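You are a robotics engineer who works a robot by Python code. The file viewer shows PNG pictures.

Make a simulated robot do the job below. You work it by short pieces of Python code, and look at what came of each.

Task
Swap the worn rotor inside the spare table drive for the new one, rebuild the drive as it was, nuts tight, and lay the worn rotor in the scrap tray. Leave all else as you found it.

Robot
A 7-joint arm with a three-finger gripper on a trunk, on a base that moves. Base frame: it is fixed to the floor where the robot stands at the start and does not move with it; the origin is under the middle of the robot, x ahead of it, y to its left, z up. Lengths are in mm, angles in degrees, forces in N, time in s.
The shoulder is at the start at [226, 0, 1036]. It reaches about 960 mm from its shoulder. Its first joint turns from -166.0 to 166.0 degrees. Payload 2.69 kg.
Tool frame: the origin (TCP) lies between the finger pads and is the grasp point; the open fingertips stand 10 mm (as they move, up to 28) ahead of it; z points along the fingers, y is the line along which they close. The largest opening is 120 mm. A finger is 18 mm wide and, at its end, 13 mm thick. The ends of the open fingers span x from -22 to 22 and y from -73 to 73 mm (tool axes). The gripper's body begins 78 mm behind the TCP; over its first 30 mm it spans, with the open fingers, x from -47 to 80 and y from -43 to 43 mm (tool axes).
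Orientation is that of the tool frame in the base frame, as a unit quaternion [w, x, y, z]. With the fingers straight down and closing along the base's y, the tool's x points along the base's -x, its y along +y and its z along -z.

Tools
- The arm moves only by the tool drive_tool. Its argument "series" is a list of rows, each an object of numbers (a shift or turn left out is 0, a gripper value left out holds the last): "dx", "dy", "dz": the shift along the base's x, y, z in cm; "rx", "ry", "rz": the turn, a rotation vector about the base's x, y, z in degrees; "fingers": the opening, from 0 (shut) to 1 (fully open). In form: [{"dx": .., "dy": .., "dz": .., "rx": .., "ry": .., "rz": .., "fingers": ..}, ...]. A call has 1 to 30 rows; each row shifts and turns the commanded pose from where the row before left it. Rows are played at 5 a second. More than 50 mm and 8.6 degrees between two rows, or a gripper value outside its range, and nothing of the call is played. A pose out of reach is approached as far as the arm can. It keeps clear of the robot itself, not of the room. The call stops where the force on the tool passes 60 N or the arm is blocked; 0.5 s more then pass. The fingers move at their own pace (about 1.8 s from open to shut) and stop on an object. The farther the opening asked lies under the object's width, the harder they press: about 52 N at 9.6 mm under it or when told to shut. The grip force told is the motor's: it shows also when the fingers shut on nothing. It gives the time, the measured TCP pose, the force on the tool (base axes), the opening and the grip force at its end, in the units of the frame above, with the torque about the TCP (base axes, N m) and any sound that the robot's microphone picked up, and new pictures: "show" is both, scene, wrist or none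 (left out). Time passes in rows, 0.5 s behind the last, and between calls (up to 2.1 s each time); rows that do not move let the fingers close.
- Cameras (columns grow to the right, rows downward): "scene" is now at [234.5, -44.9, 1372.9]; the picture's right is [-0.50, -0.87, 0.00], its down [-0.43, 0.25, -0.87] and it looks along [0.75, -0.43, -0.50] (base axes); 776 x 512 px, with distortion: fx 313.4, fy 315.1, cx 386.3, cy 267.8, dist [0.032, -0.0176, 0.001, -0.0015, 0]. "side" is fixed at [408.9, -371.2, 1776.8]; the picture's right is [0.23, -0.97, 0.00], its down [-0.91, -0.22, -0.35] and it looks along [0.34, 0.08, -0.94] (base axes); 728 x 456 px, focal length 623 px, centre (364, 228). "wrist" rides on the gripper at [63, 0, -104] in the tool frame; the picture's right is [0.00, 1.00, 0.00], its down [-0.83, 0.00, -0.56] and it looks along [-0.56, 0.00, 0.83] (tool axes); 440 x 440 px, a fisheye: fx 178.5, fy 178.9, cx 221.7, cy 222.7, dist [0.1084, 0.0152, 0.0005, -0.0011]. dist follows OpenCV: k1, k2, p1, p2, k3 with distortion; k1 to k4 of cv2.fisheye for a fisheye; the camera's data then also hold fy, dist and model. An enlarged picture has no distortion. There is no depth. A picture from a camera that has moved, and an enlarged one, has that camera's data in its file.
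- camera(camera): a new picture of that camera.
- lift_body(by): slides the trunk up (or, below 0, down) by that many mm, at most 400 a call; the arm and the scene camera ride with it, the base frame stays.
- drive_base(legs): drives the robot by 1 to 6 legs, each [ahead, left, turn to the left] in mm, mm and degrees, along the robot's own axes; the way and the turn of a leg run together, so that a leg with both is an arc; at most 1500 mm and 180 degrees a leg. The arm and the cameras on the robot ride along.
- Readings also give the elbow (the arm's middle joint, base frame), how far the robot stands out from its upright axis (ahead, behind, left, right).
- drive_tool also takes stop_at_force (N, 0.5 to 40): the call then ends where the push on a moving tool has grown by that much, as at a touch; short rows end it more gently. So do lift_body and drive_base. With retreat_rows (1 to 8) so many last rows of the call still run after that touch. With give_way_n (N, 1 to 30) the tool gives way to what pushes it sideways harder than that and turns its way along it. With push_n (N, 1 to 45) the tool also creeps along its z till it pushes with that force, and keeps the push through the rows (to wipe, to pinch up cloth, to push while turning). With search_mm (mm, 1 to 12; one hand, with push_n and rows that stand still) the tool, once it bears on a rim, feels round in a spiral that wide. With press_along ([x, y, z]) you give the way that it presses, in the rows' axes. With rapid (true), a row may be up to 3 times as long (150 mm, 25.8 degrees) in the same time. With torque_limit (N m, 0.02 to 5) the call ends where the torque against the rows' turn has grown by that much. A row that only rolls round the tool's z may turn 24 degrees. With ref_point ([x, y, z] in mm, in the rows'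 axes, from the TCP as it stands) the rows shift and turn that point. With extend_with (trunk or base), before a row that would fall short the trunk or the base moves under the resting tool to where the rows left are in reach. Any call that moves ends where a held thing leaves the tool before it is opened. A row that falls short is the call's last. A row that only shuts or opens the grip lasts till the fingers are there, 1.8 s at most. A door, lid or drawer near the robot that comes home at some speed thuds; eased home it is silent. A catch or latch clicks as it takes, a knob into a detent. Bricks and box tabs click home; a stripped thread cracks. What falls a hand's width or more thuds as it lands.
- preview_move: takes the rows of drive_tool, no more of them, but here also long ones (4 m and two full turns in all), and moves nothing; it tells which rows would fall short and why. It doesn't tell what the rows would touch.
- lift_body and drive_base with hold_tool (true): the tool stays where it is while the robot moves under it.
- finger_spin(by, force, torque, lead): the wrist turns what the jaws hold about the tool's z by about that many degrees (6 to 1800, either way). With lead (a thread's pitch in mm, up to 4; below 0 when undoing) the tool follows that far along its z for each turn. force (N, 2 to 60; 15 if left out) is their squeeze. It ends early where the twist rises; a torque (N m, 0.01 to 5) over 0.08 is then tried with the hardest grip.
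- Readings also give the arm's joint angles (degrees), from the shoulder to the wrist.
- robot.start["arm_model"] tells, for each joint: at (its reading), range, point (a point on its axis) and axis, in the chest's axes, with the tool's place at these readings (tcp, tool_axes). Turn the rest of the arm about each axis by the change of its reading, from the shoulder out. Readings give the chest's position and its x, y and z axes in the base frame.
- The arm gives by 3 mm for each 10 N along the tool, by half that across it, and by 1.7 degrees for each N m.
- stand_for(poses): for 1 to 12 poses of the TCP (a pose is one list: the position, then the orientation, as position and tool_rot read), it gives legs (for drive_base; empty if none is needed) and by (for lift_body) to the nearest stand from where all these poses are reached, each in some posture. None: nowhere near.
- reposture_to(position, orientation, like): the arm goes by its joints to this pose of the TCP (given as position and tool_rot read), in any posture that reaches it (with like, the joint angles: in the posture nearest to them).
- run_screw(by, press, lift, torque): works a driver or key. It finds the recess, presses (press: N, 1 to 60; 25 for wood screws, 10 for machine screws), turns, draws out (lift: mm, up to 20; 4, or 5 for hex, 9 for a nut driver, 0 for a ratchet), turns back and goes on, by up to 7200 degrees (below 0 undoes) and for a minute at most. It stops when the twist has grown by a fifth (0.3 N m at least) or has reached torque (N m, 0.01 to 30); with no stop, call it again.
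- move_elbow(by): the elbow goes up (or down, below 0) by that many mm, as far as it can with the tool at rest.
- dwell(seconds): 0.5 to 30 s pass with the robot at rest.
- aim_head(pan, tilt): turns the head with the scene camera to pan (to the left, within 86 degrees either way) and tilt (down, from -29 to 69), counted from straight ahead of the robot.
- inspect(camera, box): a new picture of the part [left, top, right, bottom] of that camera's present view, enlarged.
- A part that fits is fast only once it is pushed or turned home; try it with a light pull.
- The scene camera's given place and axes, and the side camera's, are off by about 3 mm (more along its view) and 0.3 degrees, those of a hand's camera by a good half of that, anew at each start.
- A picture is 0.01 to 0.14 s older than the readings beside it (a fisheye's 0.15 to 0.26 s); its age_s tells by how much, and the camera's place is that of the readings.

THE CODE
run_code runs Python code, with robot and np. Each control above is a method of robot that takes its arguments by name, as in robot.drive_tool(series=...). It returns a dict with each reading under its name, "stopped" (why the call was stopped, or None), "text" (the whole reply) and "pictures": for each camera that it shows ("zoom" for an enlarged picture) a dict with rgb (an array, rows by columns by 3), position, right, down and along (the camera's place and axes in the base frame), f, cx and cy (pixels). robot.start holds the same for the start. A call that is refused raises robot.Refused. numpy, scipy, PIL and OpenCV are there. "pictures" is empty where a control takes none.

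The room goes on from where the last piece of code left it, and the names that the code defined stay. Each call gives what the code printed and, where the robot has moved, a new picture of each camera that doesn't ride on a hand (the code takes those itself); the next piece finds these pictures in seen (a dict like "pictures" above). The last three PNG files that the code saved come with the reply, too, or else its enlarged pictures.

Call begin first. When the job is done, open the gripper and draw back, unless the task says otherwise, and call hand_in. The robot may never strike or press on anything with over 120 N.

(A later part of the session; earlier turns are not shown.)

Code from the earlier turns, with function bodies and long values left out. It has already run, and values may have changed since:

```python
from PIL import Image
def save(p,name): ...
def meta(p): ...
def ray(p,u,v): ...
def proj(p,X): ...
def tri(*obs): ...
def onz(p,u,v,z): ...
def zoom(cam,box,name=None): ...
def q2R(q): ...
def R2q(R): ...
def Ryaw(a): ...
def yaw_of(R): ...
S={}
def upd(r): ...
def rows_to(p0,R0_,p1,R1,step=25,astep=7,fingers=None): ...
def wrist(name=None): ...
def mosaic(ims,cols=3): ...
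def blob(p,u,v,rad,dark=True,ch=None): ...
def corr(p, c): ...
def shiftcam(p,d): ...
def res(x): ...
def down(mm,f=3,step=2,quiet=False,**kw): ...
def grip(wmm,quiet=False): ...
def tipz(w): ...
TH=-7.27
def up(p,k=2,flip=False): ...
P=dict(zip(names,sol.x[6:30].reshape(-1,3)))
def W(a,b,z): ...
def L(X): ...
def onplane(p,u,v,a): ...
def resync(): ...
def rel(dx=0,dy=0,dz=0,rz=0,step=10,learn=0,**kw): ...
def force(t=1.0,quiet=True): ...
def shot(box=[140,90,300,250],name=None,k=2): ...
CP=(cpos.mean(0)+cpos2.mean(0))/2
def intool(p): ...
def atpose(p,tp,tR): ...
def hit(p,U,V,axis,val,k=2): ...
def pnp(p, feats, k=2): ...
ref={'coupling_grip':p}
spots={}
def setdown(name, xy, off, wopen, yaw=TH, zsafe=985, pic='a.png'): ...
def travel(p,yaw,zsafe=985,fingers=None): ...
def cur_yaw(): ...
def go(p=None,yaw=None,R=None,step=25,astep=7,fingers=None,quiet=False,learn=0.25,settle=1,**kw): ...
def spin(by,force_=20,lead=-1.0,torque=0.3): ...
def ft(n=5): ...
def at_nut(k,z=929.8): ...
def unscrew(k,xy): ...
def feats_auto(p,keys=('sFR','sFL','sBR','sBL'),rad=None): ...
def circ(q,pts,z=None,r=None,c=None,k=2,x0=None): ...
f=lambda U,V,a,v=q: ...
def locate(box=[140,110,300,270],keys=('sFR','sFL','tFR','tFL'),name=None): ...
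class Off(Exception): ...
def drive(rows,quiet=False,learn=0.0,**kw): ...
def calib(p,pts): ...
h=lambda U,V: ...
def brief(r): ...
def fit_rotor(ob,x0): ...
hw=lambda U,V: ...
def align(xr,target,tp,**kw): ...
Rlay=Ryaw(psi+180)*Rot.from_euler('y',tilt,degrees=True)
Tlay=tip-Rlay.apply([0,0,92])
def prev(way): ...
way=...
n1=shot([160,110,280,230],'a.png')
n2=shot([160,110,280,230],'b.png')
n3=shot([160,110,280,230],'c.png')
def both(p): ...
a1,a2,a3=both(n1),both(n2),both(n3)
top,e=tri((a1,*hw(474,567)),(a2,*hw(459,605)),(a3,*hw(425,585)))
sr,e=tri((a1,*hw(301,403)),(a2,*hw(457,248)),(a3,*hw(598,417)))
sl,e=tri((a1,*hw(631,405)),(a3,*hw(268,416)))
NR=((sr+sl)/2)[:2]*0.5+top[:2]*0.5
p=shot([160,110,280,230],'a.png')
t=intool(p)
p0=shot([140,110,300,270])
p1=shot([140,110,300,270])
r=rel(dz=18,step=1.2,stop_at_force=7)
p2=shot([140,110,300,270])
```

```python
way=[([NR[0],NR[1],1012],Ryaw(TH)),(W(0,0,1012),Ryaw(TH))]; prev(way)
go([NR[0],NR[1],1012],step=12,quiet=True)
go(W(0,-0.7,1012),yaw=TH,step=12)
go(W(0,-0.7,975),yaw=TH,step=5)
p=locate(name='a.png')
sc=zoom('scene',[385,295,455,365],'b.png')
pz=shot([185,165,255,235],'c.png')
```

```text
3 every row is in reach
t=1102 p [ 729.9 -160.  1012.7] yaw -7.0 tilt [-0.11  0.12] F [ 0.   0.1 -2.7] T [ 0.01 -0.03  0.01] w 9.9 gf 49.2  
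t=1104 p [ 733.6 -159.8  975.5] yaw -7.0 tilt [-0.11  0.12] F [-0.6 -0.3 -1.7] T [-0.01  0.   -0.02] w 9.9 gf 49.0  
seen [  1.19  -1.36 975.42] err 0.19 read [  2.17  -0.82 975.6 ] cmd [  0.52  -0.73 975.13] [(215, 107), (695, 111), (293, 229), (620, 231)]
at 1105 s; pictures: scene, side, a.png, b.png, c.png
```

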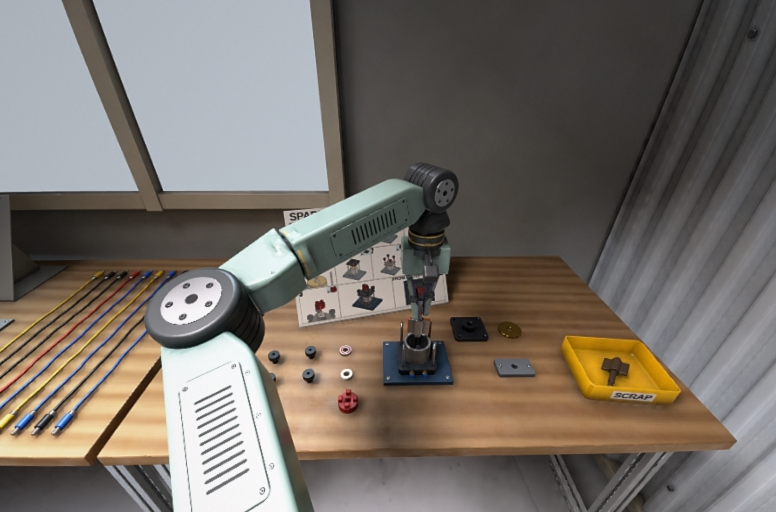

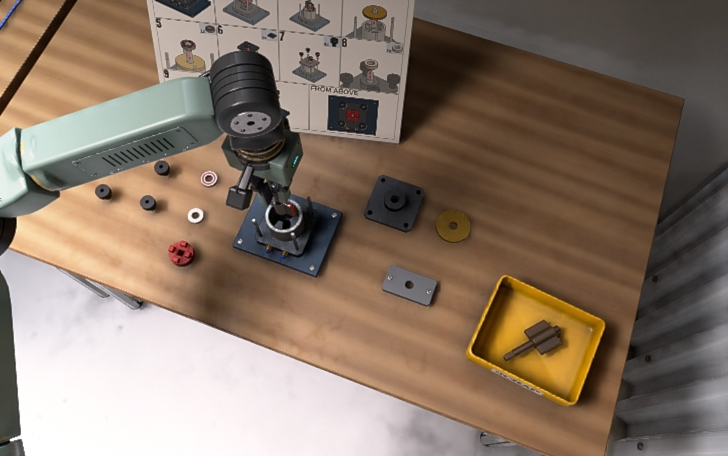

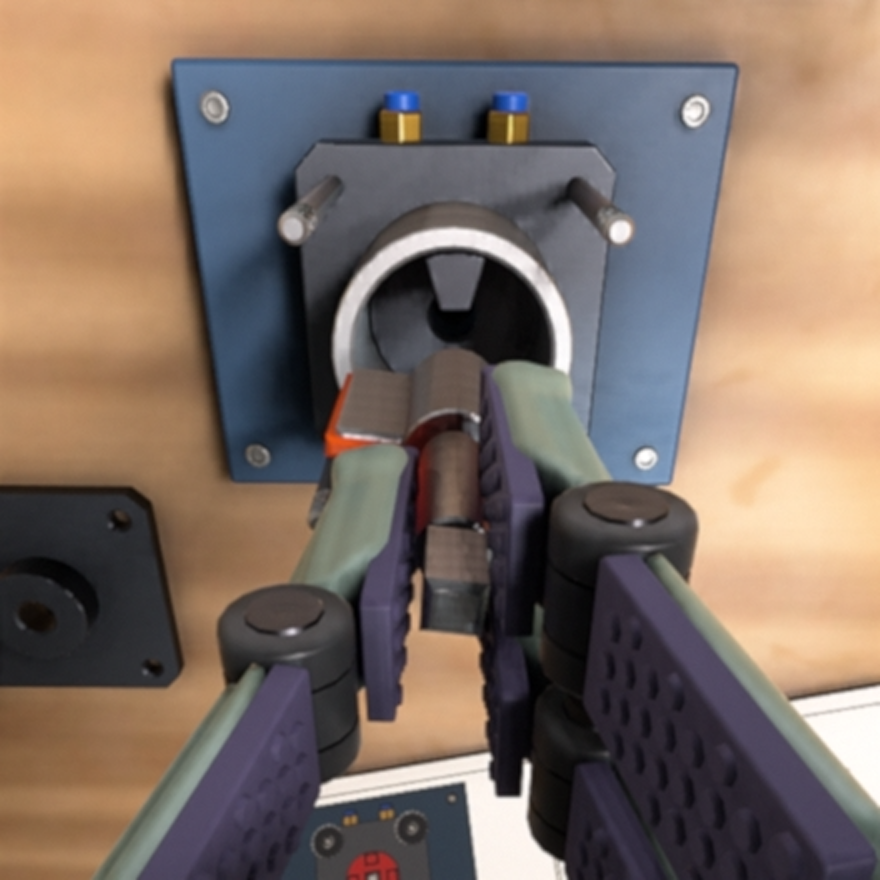

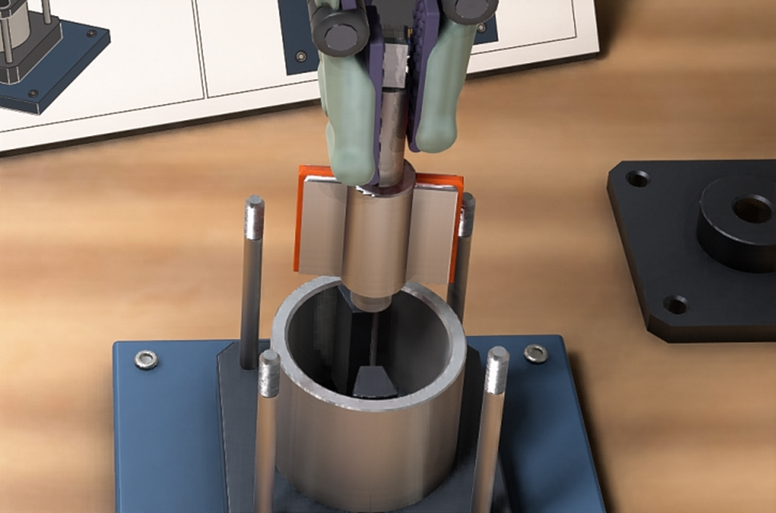

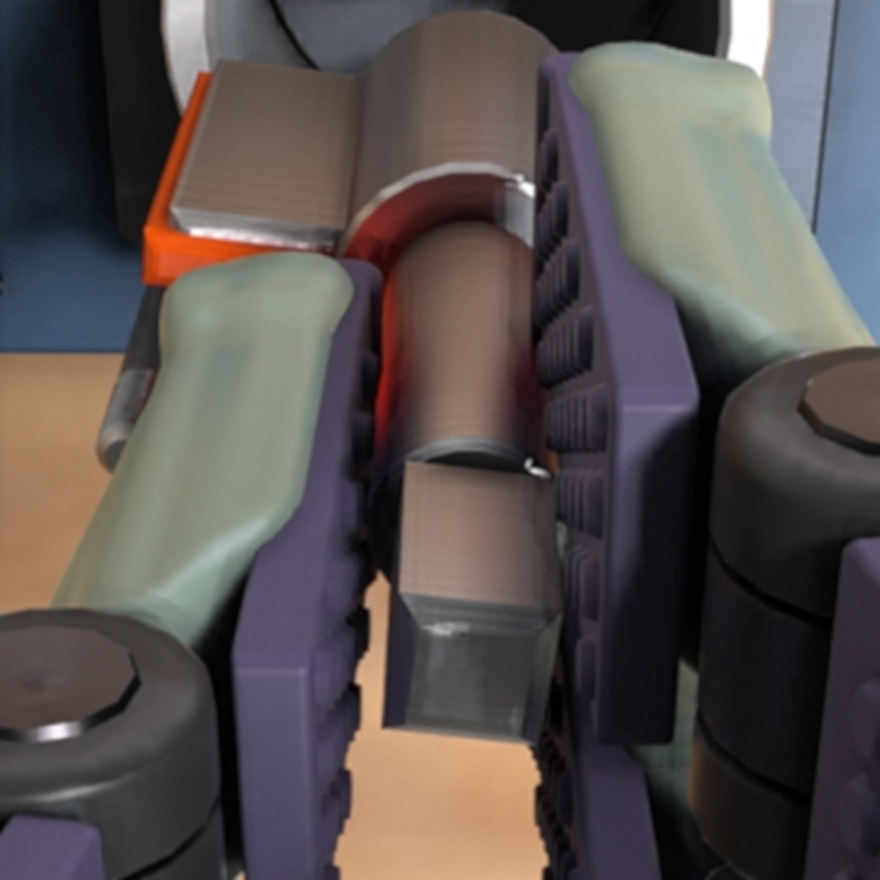

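```python
t=intool(pz); e1=hit(t,533,741,2,-8.5)-hit(t,385,727,2,-8.5); e2=hit(t,560,612,2,-8)-hit(t,400,594,2,-8)
tw=np.mean([np.degrees(np.arctan2(-e[0],e[1])) for e in (e1,e2)]); print('twist',tw)
def centre(ab,z,yaw=None,tol=0.3,n=3,keys=('sFR','sFL','tFR','tFL'),box=[140,110,300,270],**kw):
    for i in range(n):
        p=locate(keys=keys,box=box); d=W(ab[0],ab[1],z)-p['fp']
        if np.linalg.norm(d[:2])<tol: break
        rel(d[0],d[1],0,quiet=True,**kw)
    else: p=locate(keys=keys,box=box)
    return p
go(W(-0.3,-0.7,962),yaw=TH+tw,step=3,astep=2,stop_at_force=3,learn=0)
p=centre((-0.1,-0.8),962,stop_at_force=3)
Image.fromarray(up(p)).save('a.png')
r=down(20,f=3,step=1); force(quiet=False)
p=locate(name='c.png')
sc=zoom('scene',[385,295,455,365],'b.png')
```

```text
twist 6.829295252791766
t=1107 p [ 732.7 -160.4  962.3] yaw -0.8 tilt [0.23 0.11] F [ 0.   0.  -2.4] T [-0.03  0.02  0.  ] w 9.9 gf 49.2  
seen [  0.78  -1.78 962.08] err 0.14 read [  1.25  -1.54 962.6 ] cmd [ -0.3  -0.7 962. ] [(222, 76), (724, 145), (302, 223), (650, 266)]
seen [ -0.09  -0.66 962.38] err 0.22 read [  0.72   1.01 963.6 ] cmd [ -1.18   0.28 962.  ] [(218, 79), (719, 148), (296, 227), (643, 269)]
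t=1113 p [ 731.9 -158.7  943.2] yaw -0.8 tilt [0.23 0.11] F [ 0.3 -0.3 -2.4] T [ 0.01  0.03 -0.01] w 9.9 gf 48.8  
t=1114 p [ 731.9 -158.7  943.1] yaw -0.8 tilt [0.23 0.11] F [ 0.15 -0.16 -1.94] T [-0.03  0.01  0.02] w 9.9 gf 49.0  
seen [ -0.8   -0.48 942.76] err 0.14 read [  0.24   0.04 943.1 ] cmd [ -1.18   0.28 942.  ] [(198, 85), (739, 158), (277, 251), (662, 298)]
at 1114 s; pictures: scene, side, a.png, c.png, b.png
```

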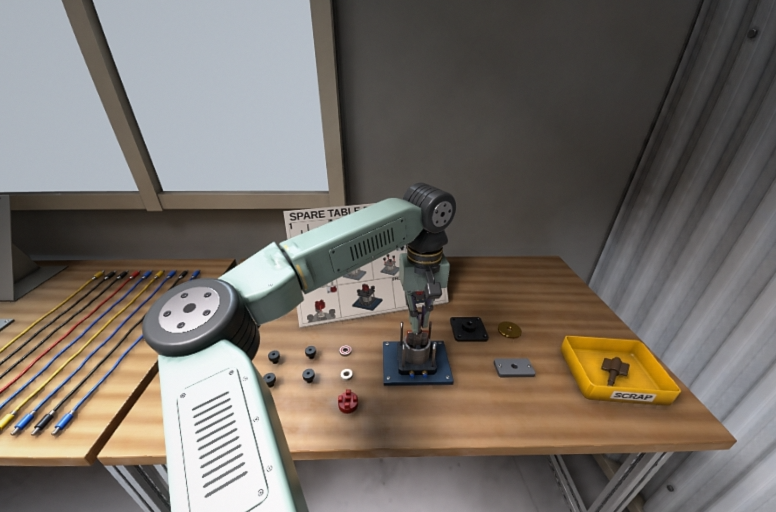

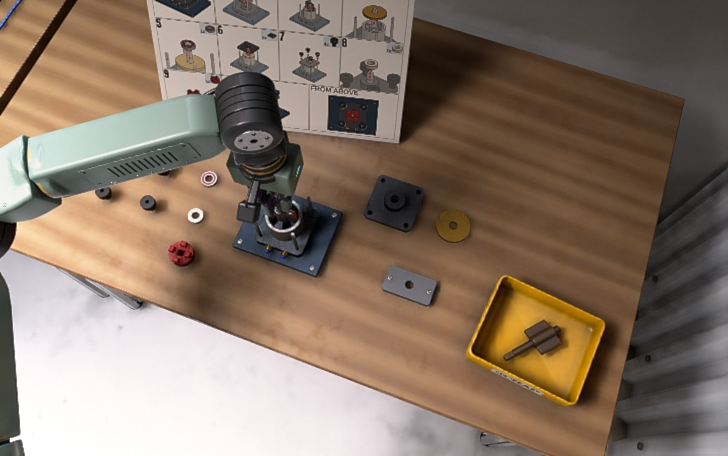

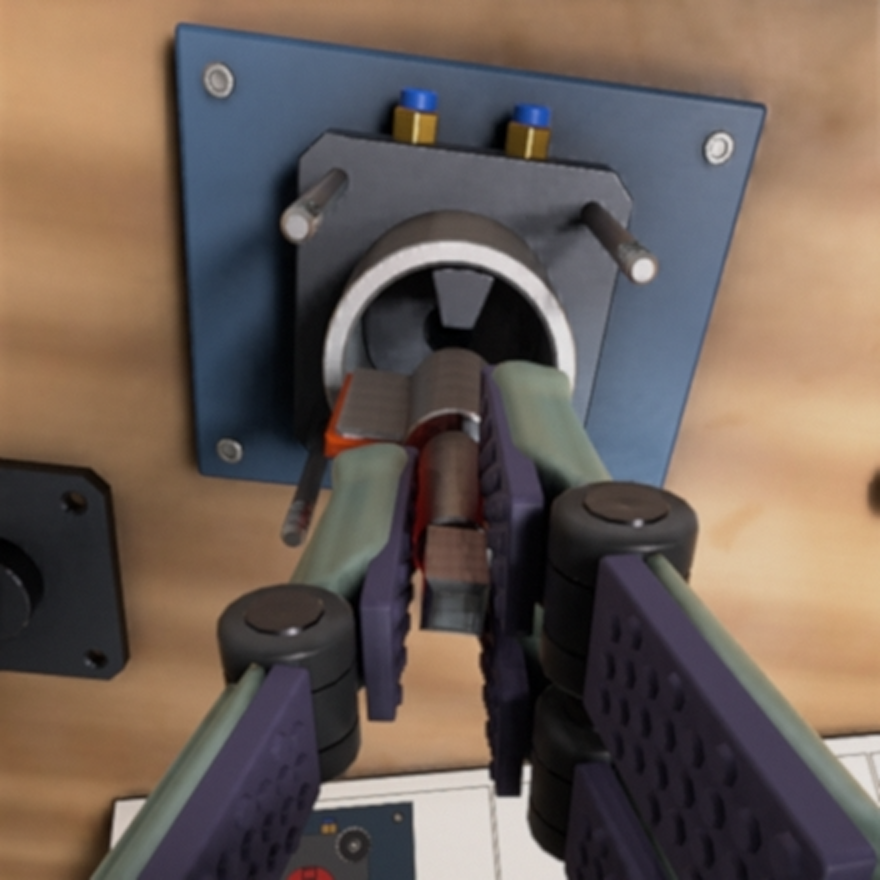

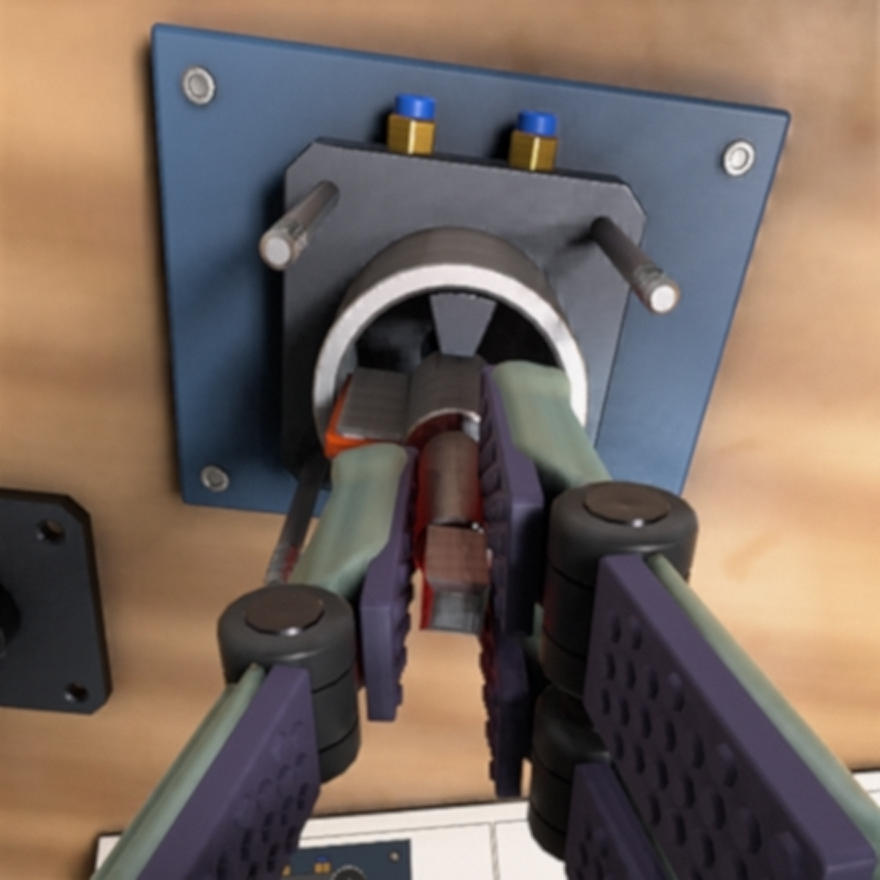

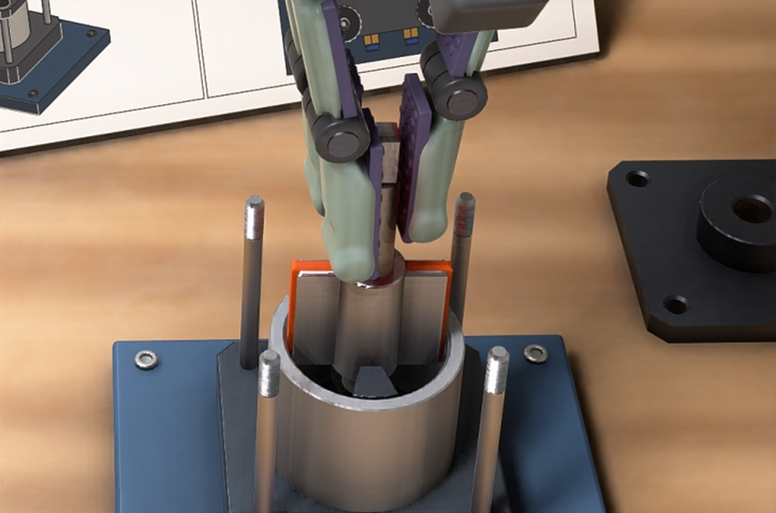

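```python
rel(dx=0.4,dy=-0.3,dz=-17,step=1.2,stop_at_force=3)
p=centre((-0.1,-0.7),925,stop_at_force=3,n=2)
r=down(18,f=4,step=0.7); force(quiet=False)
p=locate(name='a.png')
sc=zoom('scene',[385,295,455,365],'b.png')
```

```text
t=1118 p [ 731.1 -159.   926.6] yaw -0.8 tilt [0.23 0.11] F [ 0.1 -0.1 -2.2] T [0.01 0.02 0.01] w 9.9 gf 49.7  
seen [ -0.57  -0.35 925.6 ] err 0.18 read [ -0.51  -0.36 926.6 ] cmd [ -0.74   0.03 925.  ] [(178, 85), (760, 164), (257, 271), (686, 323)]
seen [ -0.61  -0.3  925.78] err 0.17 read [ -0.51  -0.36 926.6 ] cmd [ -0.28  -0.32 925.  ] [(178, 85), (760, 164), (257, 271), (685, 323)]
seen [  0.56  -1.39 925.85] err 0.20 read [  0.65  -1.62 926.2 ] cmd [  0.24  -0.72 925.  ] [(183, 81), (766, 159), (264, 264), (694, 316)]
t=1126 p [ 732.1 -159.8  911.5] yaw -0.8 tilt [0.23 0.11] F [ 0.1 -0.1 -2.1] T [-0.03  0.   -0.02] w 9.9 gf 48.8 STOP:stopped in row 24: the force on the tool changed by as much as was ask 
t=1127 p [ 733.  -159.2  913.9] yaw -0.8 tilt [0.23 0.11] F [-0.18  0.3  -1.82] T [-0.01  0.02  0.02] w 9.9 gf 49.2  
seen [  0.1   -1.27 913.27] err 0.21 read [  1.38  -0.22 913.9 ] cmd [  0.58  -1.02 911.5 ] [(166, 84), (783, 167), (246, 287), (714, 341)]
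at 1127 s; pictures: scene, side, a.png, b.png
```

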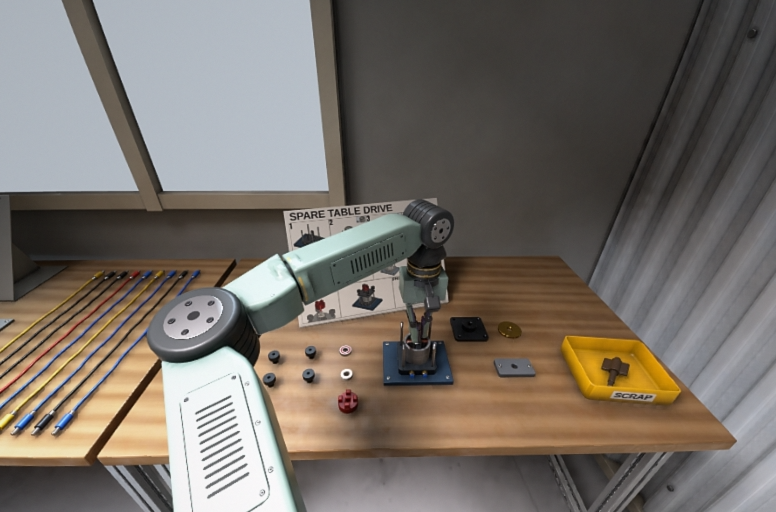

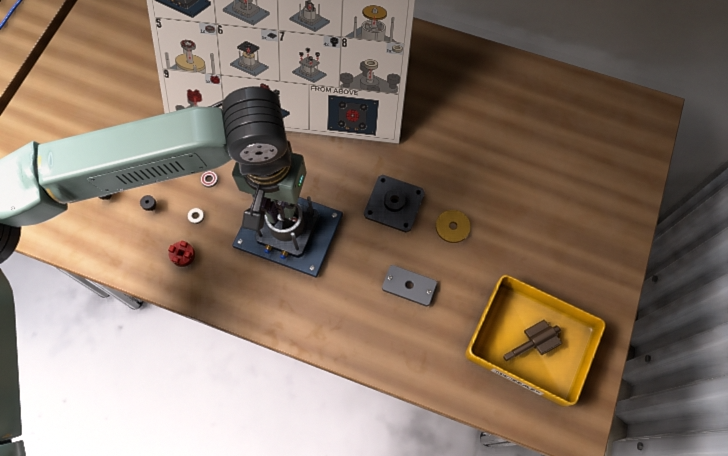

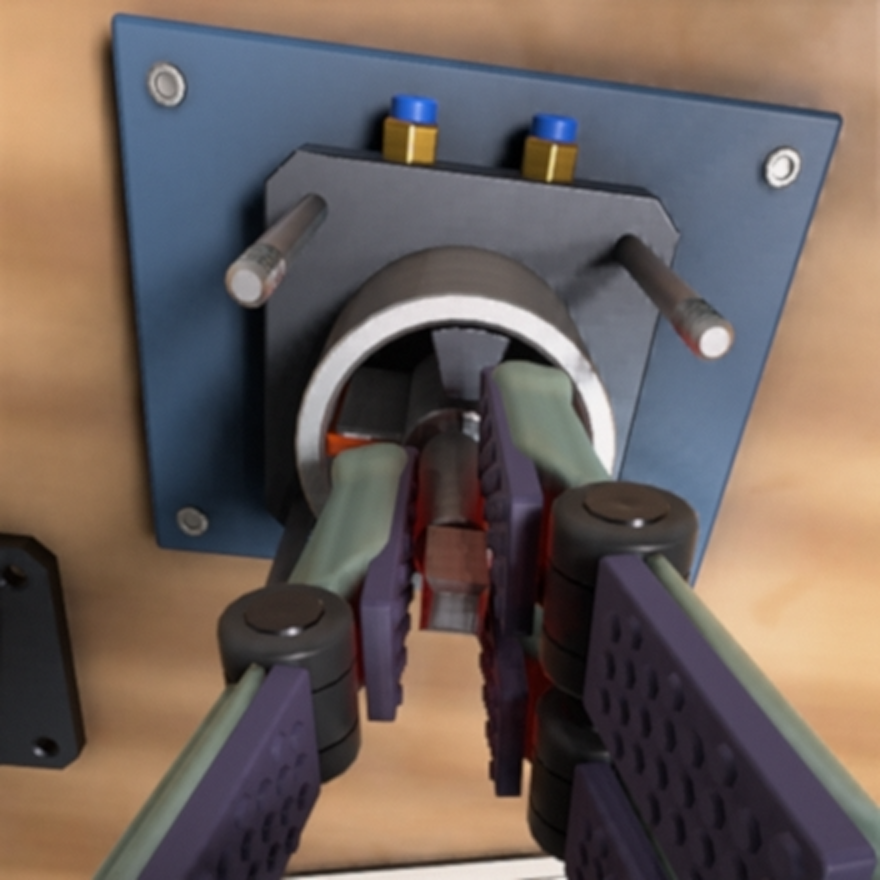

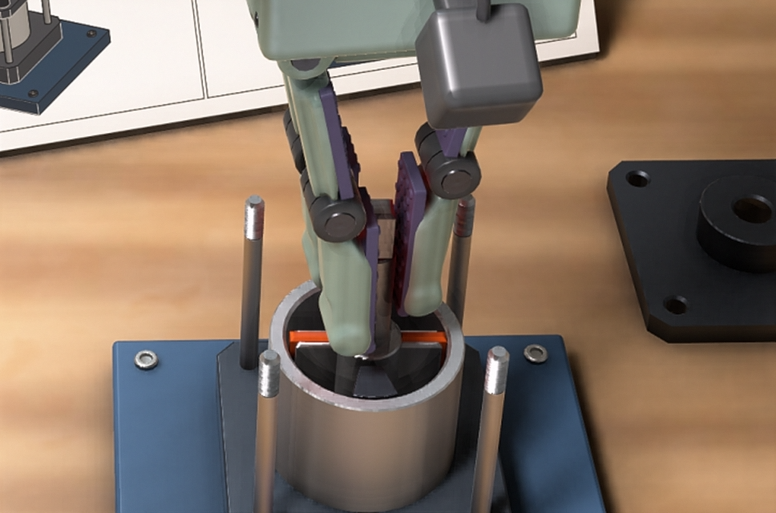

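```python
rel(dz=-1.6,dy=0.4,step=0.5); force(quiet=False)
grip(8,True); grip(24)
r=rel(dz=45,step=3,stop_at_force=3)
go(W(0,0,958),yaw=TH,step=5,fingers=50/120)
p=locate(name='a.png'); ref['new_in']=p
sc=zoom('scene',[395,305,455,365],'b.png')
```

```text
t=1128 p [ 732.3 -160.   913.7] yaw -0.8 tilt [0.23 0.11] F [ 0.1  0.4 -2.1] T [-0.04  0.03  0.02] w 9.9 gf 49.5  
t=1129 p [ 732.3 -160.   913.7] yaw -0.8 tilt [0.23 0.11] F [-0.05 -0.16 -2.03] T [-0.03  0.04  0.02] w 9.9 gf 48.7  
t=1132 p [ 732.4 -159.9  913.6] yaw -0.2 tilt [0.34 0.11] F [0.15 0.11 0.23] T [-0.04 -0.01 -0.04] w 24.1 gf 0.0  
t=1135 p [ 732.  -158.3  957.7] yaw -0.2 tilt [0.34 0.11] F [-0.3 -0.7  0.5] T [ 0.02  0.03 -0.01] w 24.1 gf 0.1  
t=1136 p [ 732.4 -158.2  959.5] yaw -7.0 tilt [ 0.1  -0.24] F [ 0.6 -1.1  0.4] T [ 0.02 -0.01  0.03] w 50.1 gf 0.0  
seen [  0.09  -0.48 959.46] err 0.14 read [  0.67   0.6  959.5 ] cmd [  0.17   0.15 958.38] [(199, 110), (711, 115), (277, 247), (632, 250)]
at 1136 s; pictures: scene, side, a.png, b.png
```

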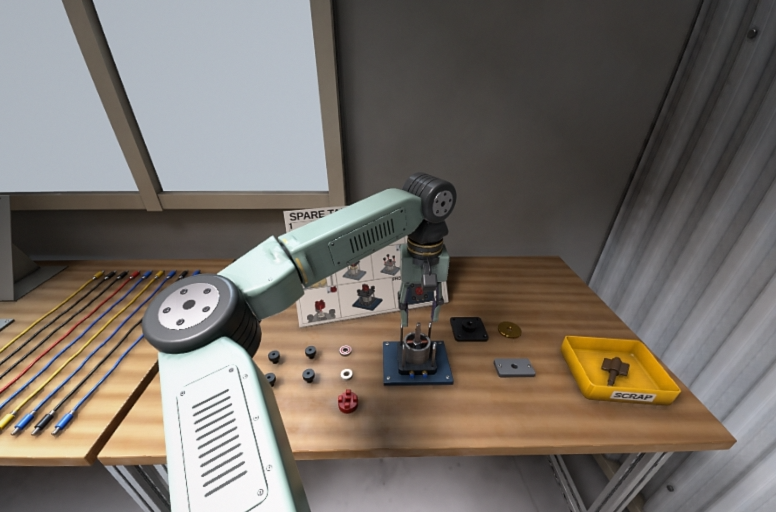

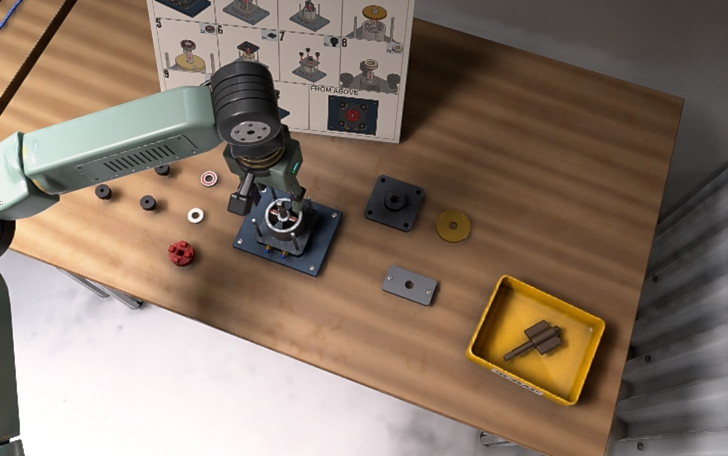

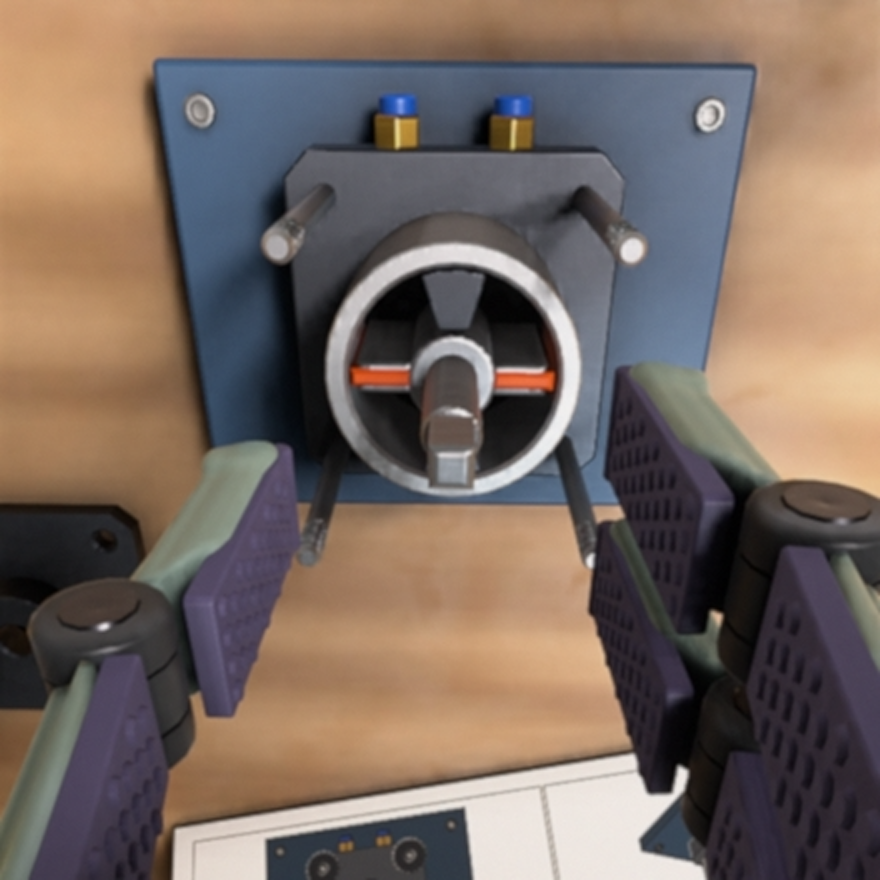

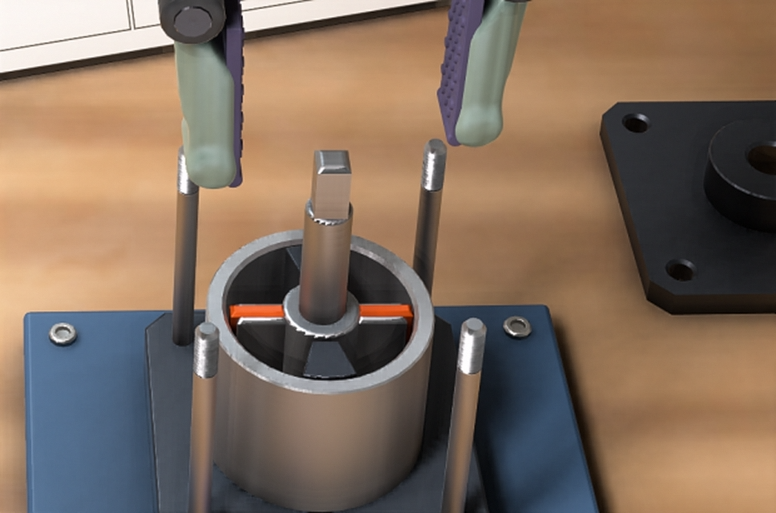

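```python
wq=atpose(p,p['fp'],p['fR'])
st=[L(hit(wq,U,V,2,920.5)) for U,V in [(427,486),(473,487),(428,447),(474,448)]]; print(st,np.mean(st,0))
DP=spots['disc']['p'].copy()
way=[(W(0,0,990),Ryaw(TH)),([745,-330,990],Ryaw(TH)),([770,-395,940],Ryaw(TH)),([DP[0],DP[1],870],Ryaw(TH))]; prev(way)
for p1,R1 in way: r=go(p1,R=R1,step=14,quiet=True,fingers=68/120)
brief(r); print(r['joint angles'],r['elbow'])
go([DP[0],DP[1],840],step=5)
p=shot([140,130,300,290],'a.png')
```

```text
[array([  3.89,  -4.58, 920.5 ]), array([  4.01,   3.78, 920.5 ]), array([ -3.57,  -4.34, 920.5 ]), array([ -3.45,   3.79, 920.5 ])] [  0.22  -0.34 920.5 ]
5 every row is in reach
t=1145 p [ 803.5 -426.2  869.4] yaw -7.6 tilt [-0.09  0.35] F [-0.9 -0.7  0.7] T [ 0.03 -0.05 -0.01] w 68.3 gf 0.0  
[23.9, 95.9, 91.8, 24.4, 86.1, 95.0, 139.0] [537.5, -179.1, 1075.2]
t=1146 p [ 803.5 -423.5  840.6] yaw -7.3 tilt [-0.09  0.35] F [ 0.4 -0.2  0.6] T [ 0.02  0.03 -0.03] w 68.3 gf 0.1
at 1147 s; pictures: scene, side, a.png
```

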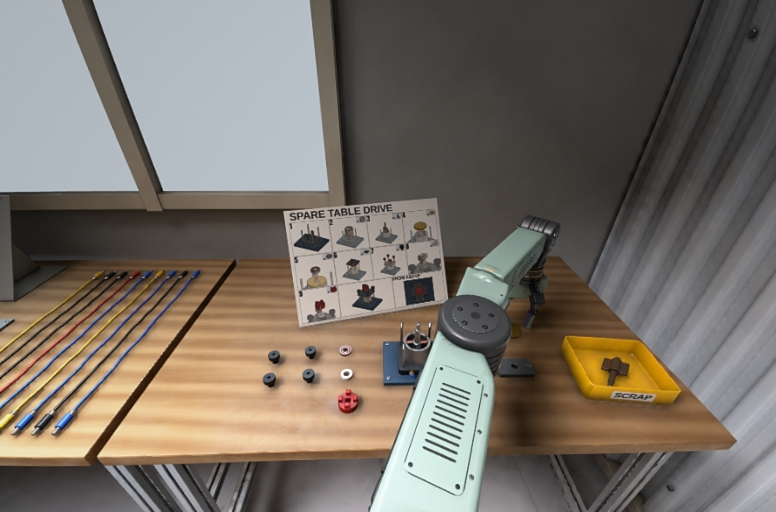

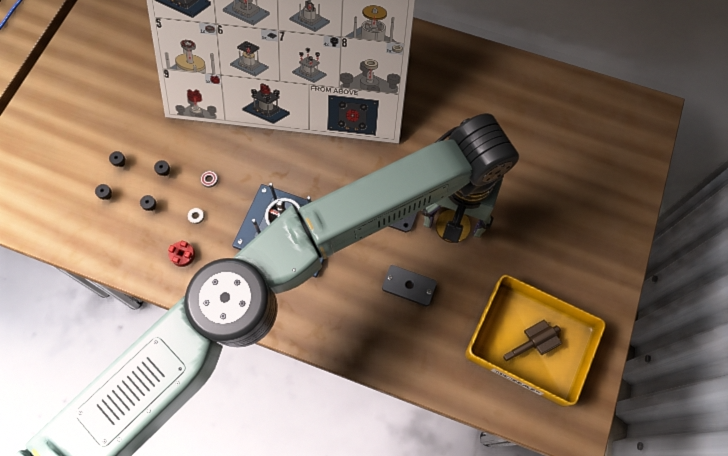

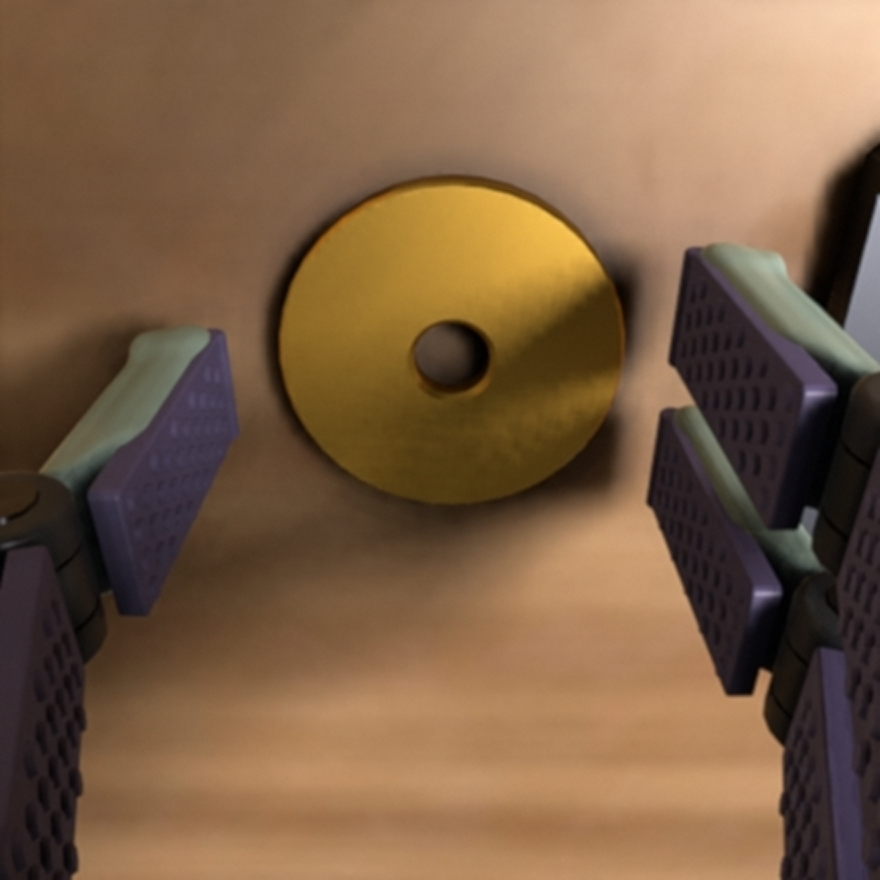

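```python
t=intool(p)
print(circ(t,[(452,183),(281,345),(623,345),(452,505),(330,226),(572,226)],z=34.6))
def pick_flat(w_open,w_obj,z0,rise=1.3,dw=5):
    grip(w_open,True)
    go([S['cp'][0],S['cp'][1],z0+4],step=3,learn=0,quiet=True,stop_at_force=3)
    r=down(8,f=2.5,step=0.5)
    zt=S['p'][2]
    rel(dz=rise,quiet=True); force(0.5,quiet=False)
    grip(w_obj+1.5,True); r=grip(w_obj-dw)
    return r
pick_flat(64,57,827.1,rise=1.3)
p1=shot([140,110,300,270])
r=rel(dz=20,step=3); force(quiet=False)
p2=shot([140,110,300,270])
Image.fromarray(mosaic([up(p2),up(ref['disc_lift'])],2)).save('a.png')
```

```text
(array([-0.5,  0.5]), 34.6, np.float64(29.088421024232655), 0.2205031433088631)
t=1152 p [ 802.9 -424.   827.5] yaw -7.5 tilt [-0.09  0.35] F [ 0.2 -0.7  1. ] T [-0.02 -0.01 -0.02] w 64.0 gf 0.1 STOP:stopped in row 14: the force on the tool changed by as much as was ask 
t=1153 p [ 802.9 -424.   829. ] yaw -7.5 tilt [-0.09  0.35] F [ 0.04 -0.06 -0.02] T [-0.05  0.   -0.02] w 64.0 gf 0.1  
t=1156 p [ 802.9 -424.   829. ] yaw -7.3 tilt [-0.09  0.35] F [-0.85 -0.35 -0.02] T [-0.05 -0.02 -0.03] w 57.2 gf 24.6  
t=1158 p [ 803.2 -424.4  849.3] yaw -7.5 tilt [-0.09  0.35] F [-0.4  1.3 -0.9] T [-0.01  0.01 -0.01] w 57.2 gf 24.5  
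t=1159 p [ 803.3 -424.3  849.1] yaw -7.5 tilt [-0.09  0.35] F [-0.02  0.07 -1.1 ] T [-0.02 -0.03 -0.01] w 57.2 gf 24.8
at 1160 s; pictures: scene, side, a.png
```

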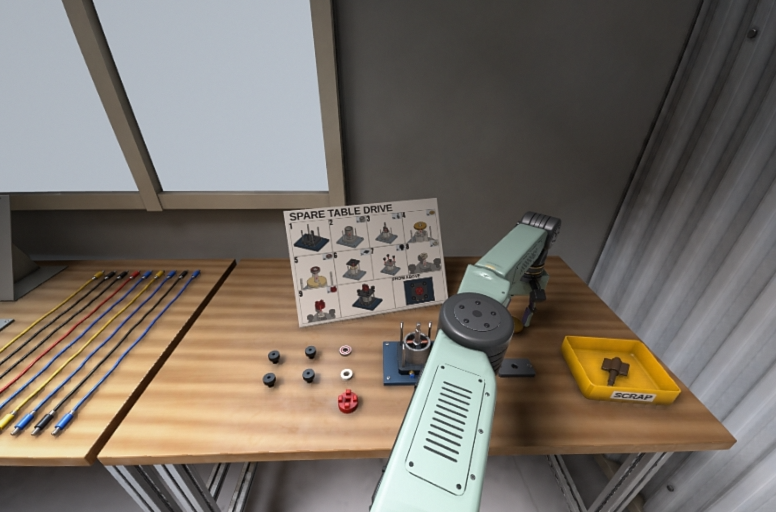

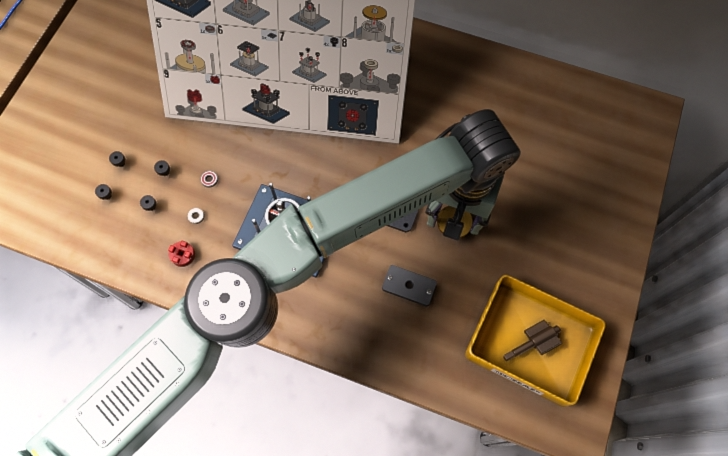

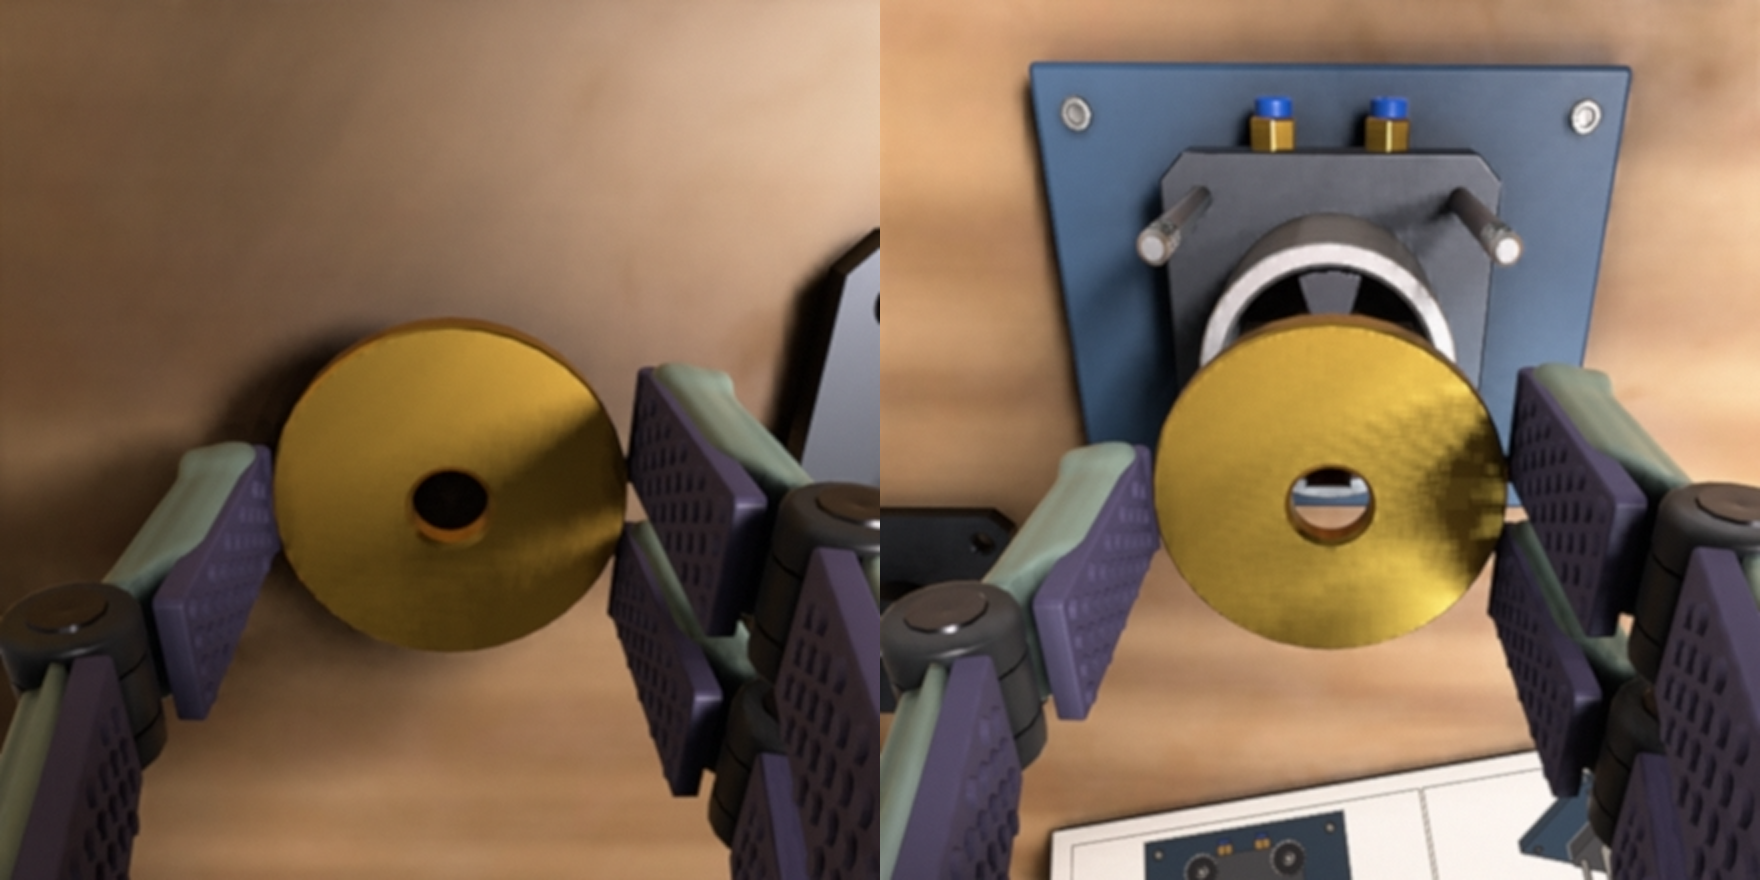

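```python
way=[([DP[0],DP[1],875],Ryaw(TH)),([770,-395,940],Ryaw(TH)),([745,-330,990],Ryaw(TH)),(W(-0.5,-0.6,990),Ryaw(TH))]; prev(way)
for p1,R1 in way: r=go(p1,R=R1,step=10,quiet=True)
go(W(-0.5,-0.6,956),yaw=TH,step=5)
p=centre((-0.5,-0.6),956,n=3,tol=0.4)
r=down(26,f=2.5,step=1); force(quiet=False)
p=locate(name='a.png')
sc=zoom('scene',[395,305,455,365],'b.png')
```

```text
5 every row is in reach
t=1171 p [ 730.8 -159.3  955.6] yaw -7.3 tilt [-0.12 -0.11] F [ 0.2  1.3 -1.8] T [-0.02  0.02 -0.01] w 57.2 gf 24.0  
seen [ -1.12  -1.22 955.54] err 0.24 read [ -0.77  -0.69 956.  ] cmd [ -0.57  -0.62 955.9 ] [(200, 122), (715, 125), (277, 261), (637, 263)]
seen [ -1.09  -0.22 955.28] err 0.24 read [ -0.99   0.99 954.9 ] cmd [  0.05  -0.   955.9 ] [(195, 122), (711, 124), (271, 261), (632, 263)]
seen [ -0.05  -0.28 955.95] err 0.21 read [  0.53   0.18 956.3 ] cmd [  0.64  -0.38 955.9 ] [(195, 116), (712, 119), (271, 254), (632, 256)]
seen [ -0.06  -0.28 955.94] err 0.24 read [  0.53   0.18 956.2 ] cmd [  0.18  -0.7  955.9 ] [(196, 116), (712, 119), (271, 254), (632, 256)]
t=1180 p [ 730.9 -158.3  929.7] yaw -7.3 tilt [-0.12 -0.11] F [ 0.2  0.6 -2. ] T [0.02 0.   0.02] w 57.2 gf 24.0  
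t=1181 p [ 731.  -158.3  929.8] yaw -7.3 tilt [-0.12 -0.11] F [-0.15  0.18 -1.13] T [0.03 0.03 0.01] w 57.2 gf 24.1  
seen [ -0.37  -0.93 930.05] err 0.22 read [ -0.7    0.32 929.8 ] cmd [  0.18  -0.7  929.9 ] [(169, 123), (743, 127), (246, 288), (666, 290)]
at 1181 s; pictures: scene, side, a.png, b.png
```

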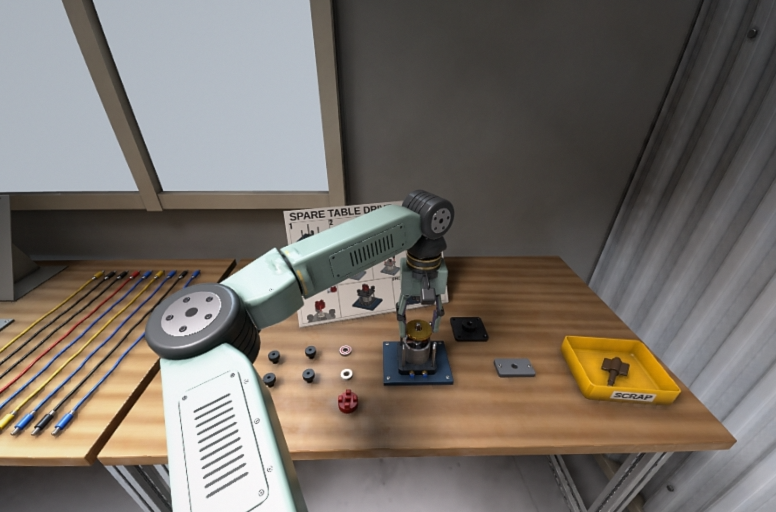

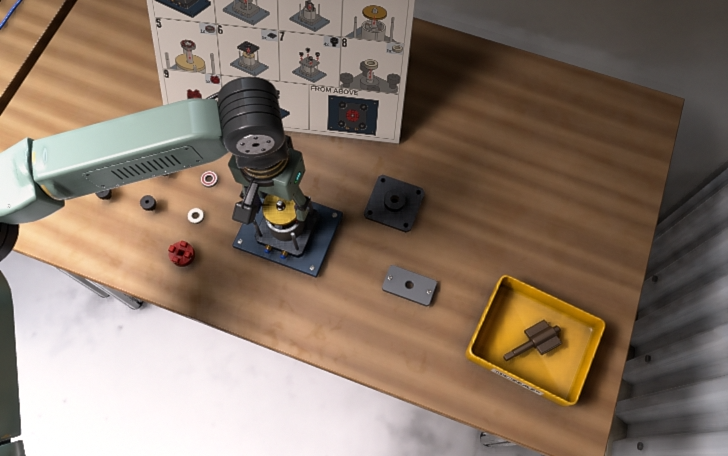

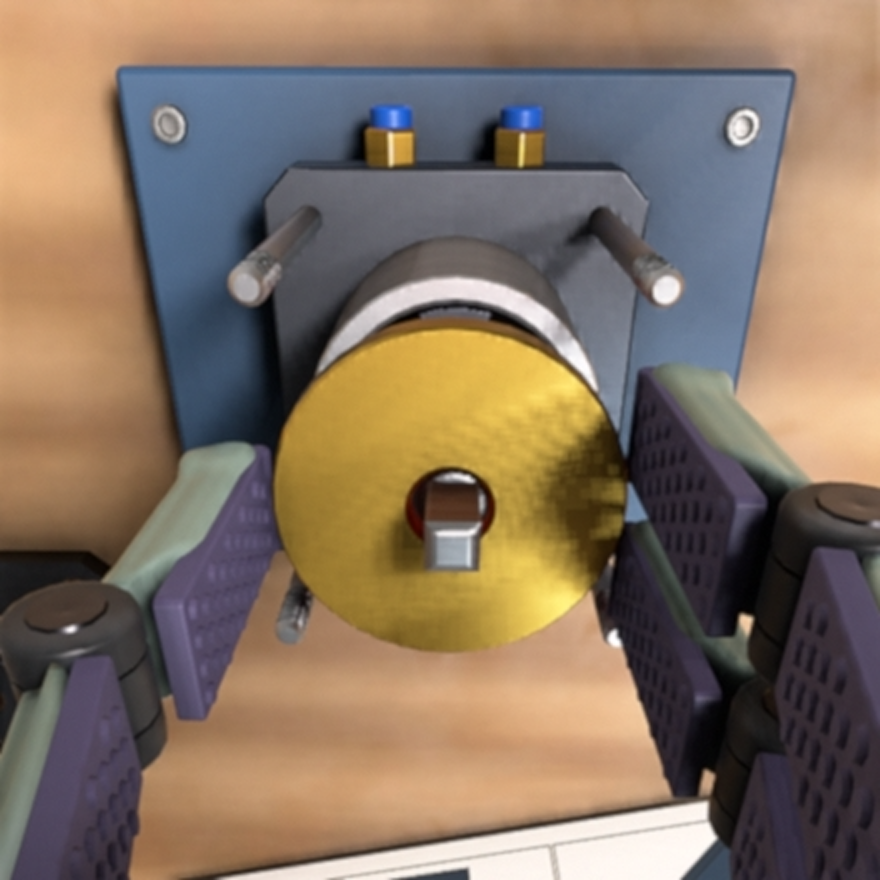

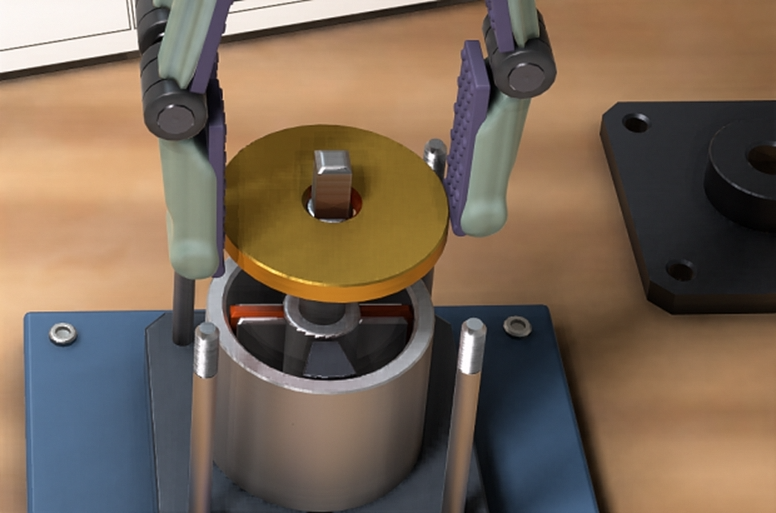

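```python
r=rel(dy=0.3,dz=-24,step=1.5,stop_at_force=2.5)
p=locate()
r=down(10,f=3,step=0.5); force(quiet=False)
p=locate()
if abs(p['fp'][2]-900.3)<1.8:
    grip(58.5,True); grip(66)
    r=rel(dz=14,step=2,stop_at_force=3)
    p=locate(name='a.png')
sc=zoom('scene',[395,305,455,365],'b.png')
```

```text
t=1185 p [ 732.4 -158.4  906. ] yaw -7.3 tilt [-0.12 -0.11] F [-0.6 -0.2 -0.9] T [-0.01 -0.01  0.02] w 57.2 gf 23.5  
seen [ -0.22  -0.79 905.76] err 0.17 read [  0.7   0.4 906. ] cmd [  0.15  -0.4  905.9 ] [(134, 130), (778, 133), (207, 328), (704, 330)]
t=1190 p [ 730.  -158.9  901. ] yaw -7.3 tilt [-0.12 -0.11] F [-0.1  0.  -1.6] T [-0.01  0.   -0.03] w 57.2 gf 23.6 STOP:stopped in row 17: the force on the tool changed by as much as was ask 
t=1191 p [ 731.4 -159.1  902.4] yaw -7.3 tilt [-0.12 -0.11] F [ 0.16 -0.11 -1.06] T [ 0.05 -0.01  0.  ] w 57.2 gf 24.8  
seen [ -0.31  -0.74 901.46] err 0.22 read [ -0.2   -0.42 902.3 ] cmd [ -1.62  -0.4  901.  ] [(127, 132), (784, 135), (198, 338), (712, 339)]
t=1194 p [ 731.4 -159.1  902.3] yaw -7.3 tilt [-0.12 -0.11] F [-0.16 -0.64 -0.28] T [ 0.   -0.01 -0.01] w 65.9 gf 0.1  
t=1196 p [ 730.1 -158.3  917.4] yaw -7.3 tilt [-0.01 -0.11] F [ 0.4 -0.5 -0.4] T [-0.03  0.    0.01] w 66.1 gf 0.1  
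seen [ -1.23  -1.3  916.53] err 0.36 read [ -1.5    0.22 917.2 ] cmd [ -1.62  -0.4  915.  ] [(154, 131), (766, 134), (231, 316), (687, 317)]
at 1196 s; pictures: scene, side, a.png, b.png
```

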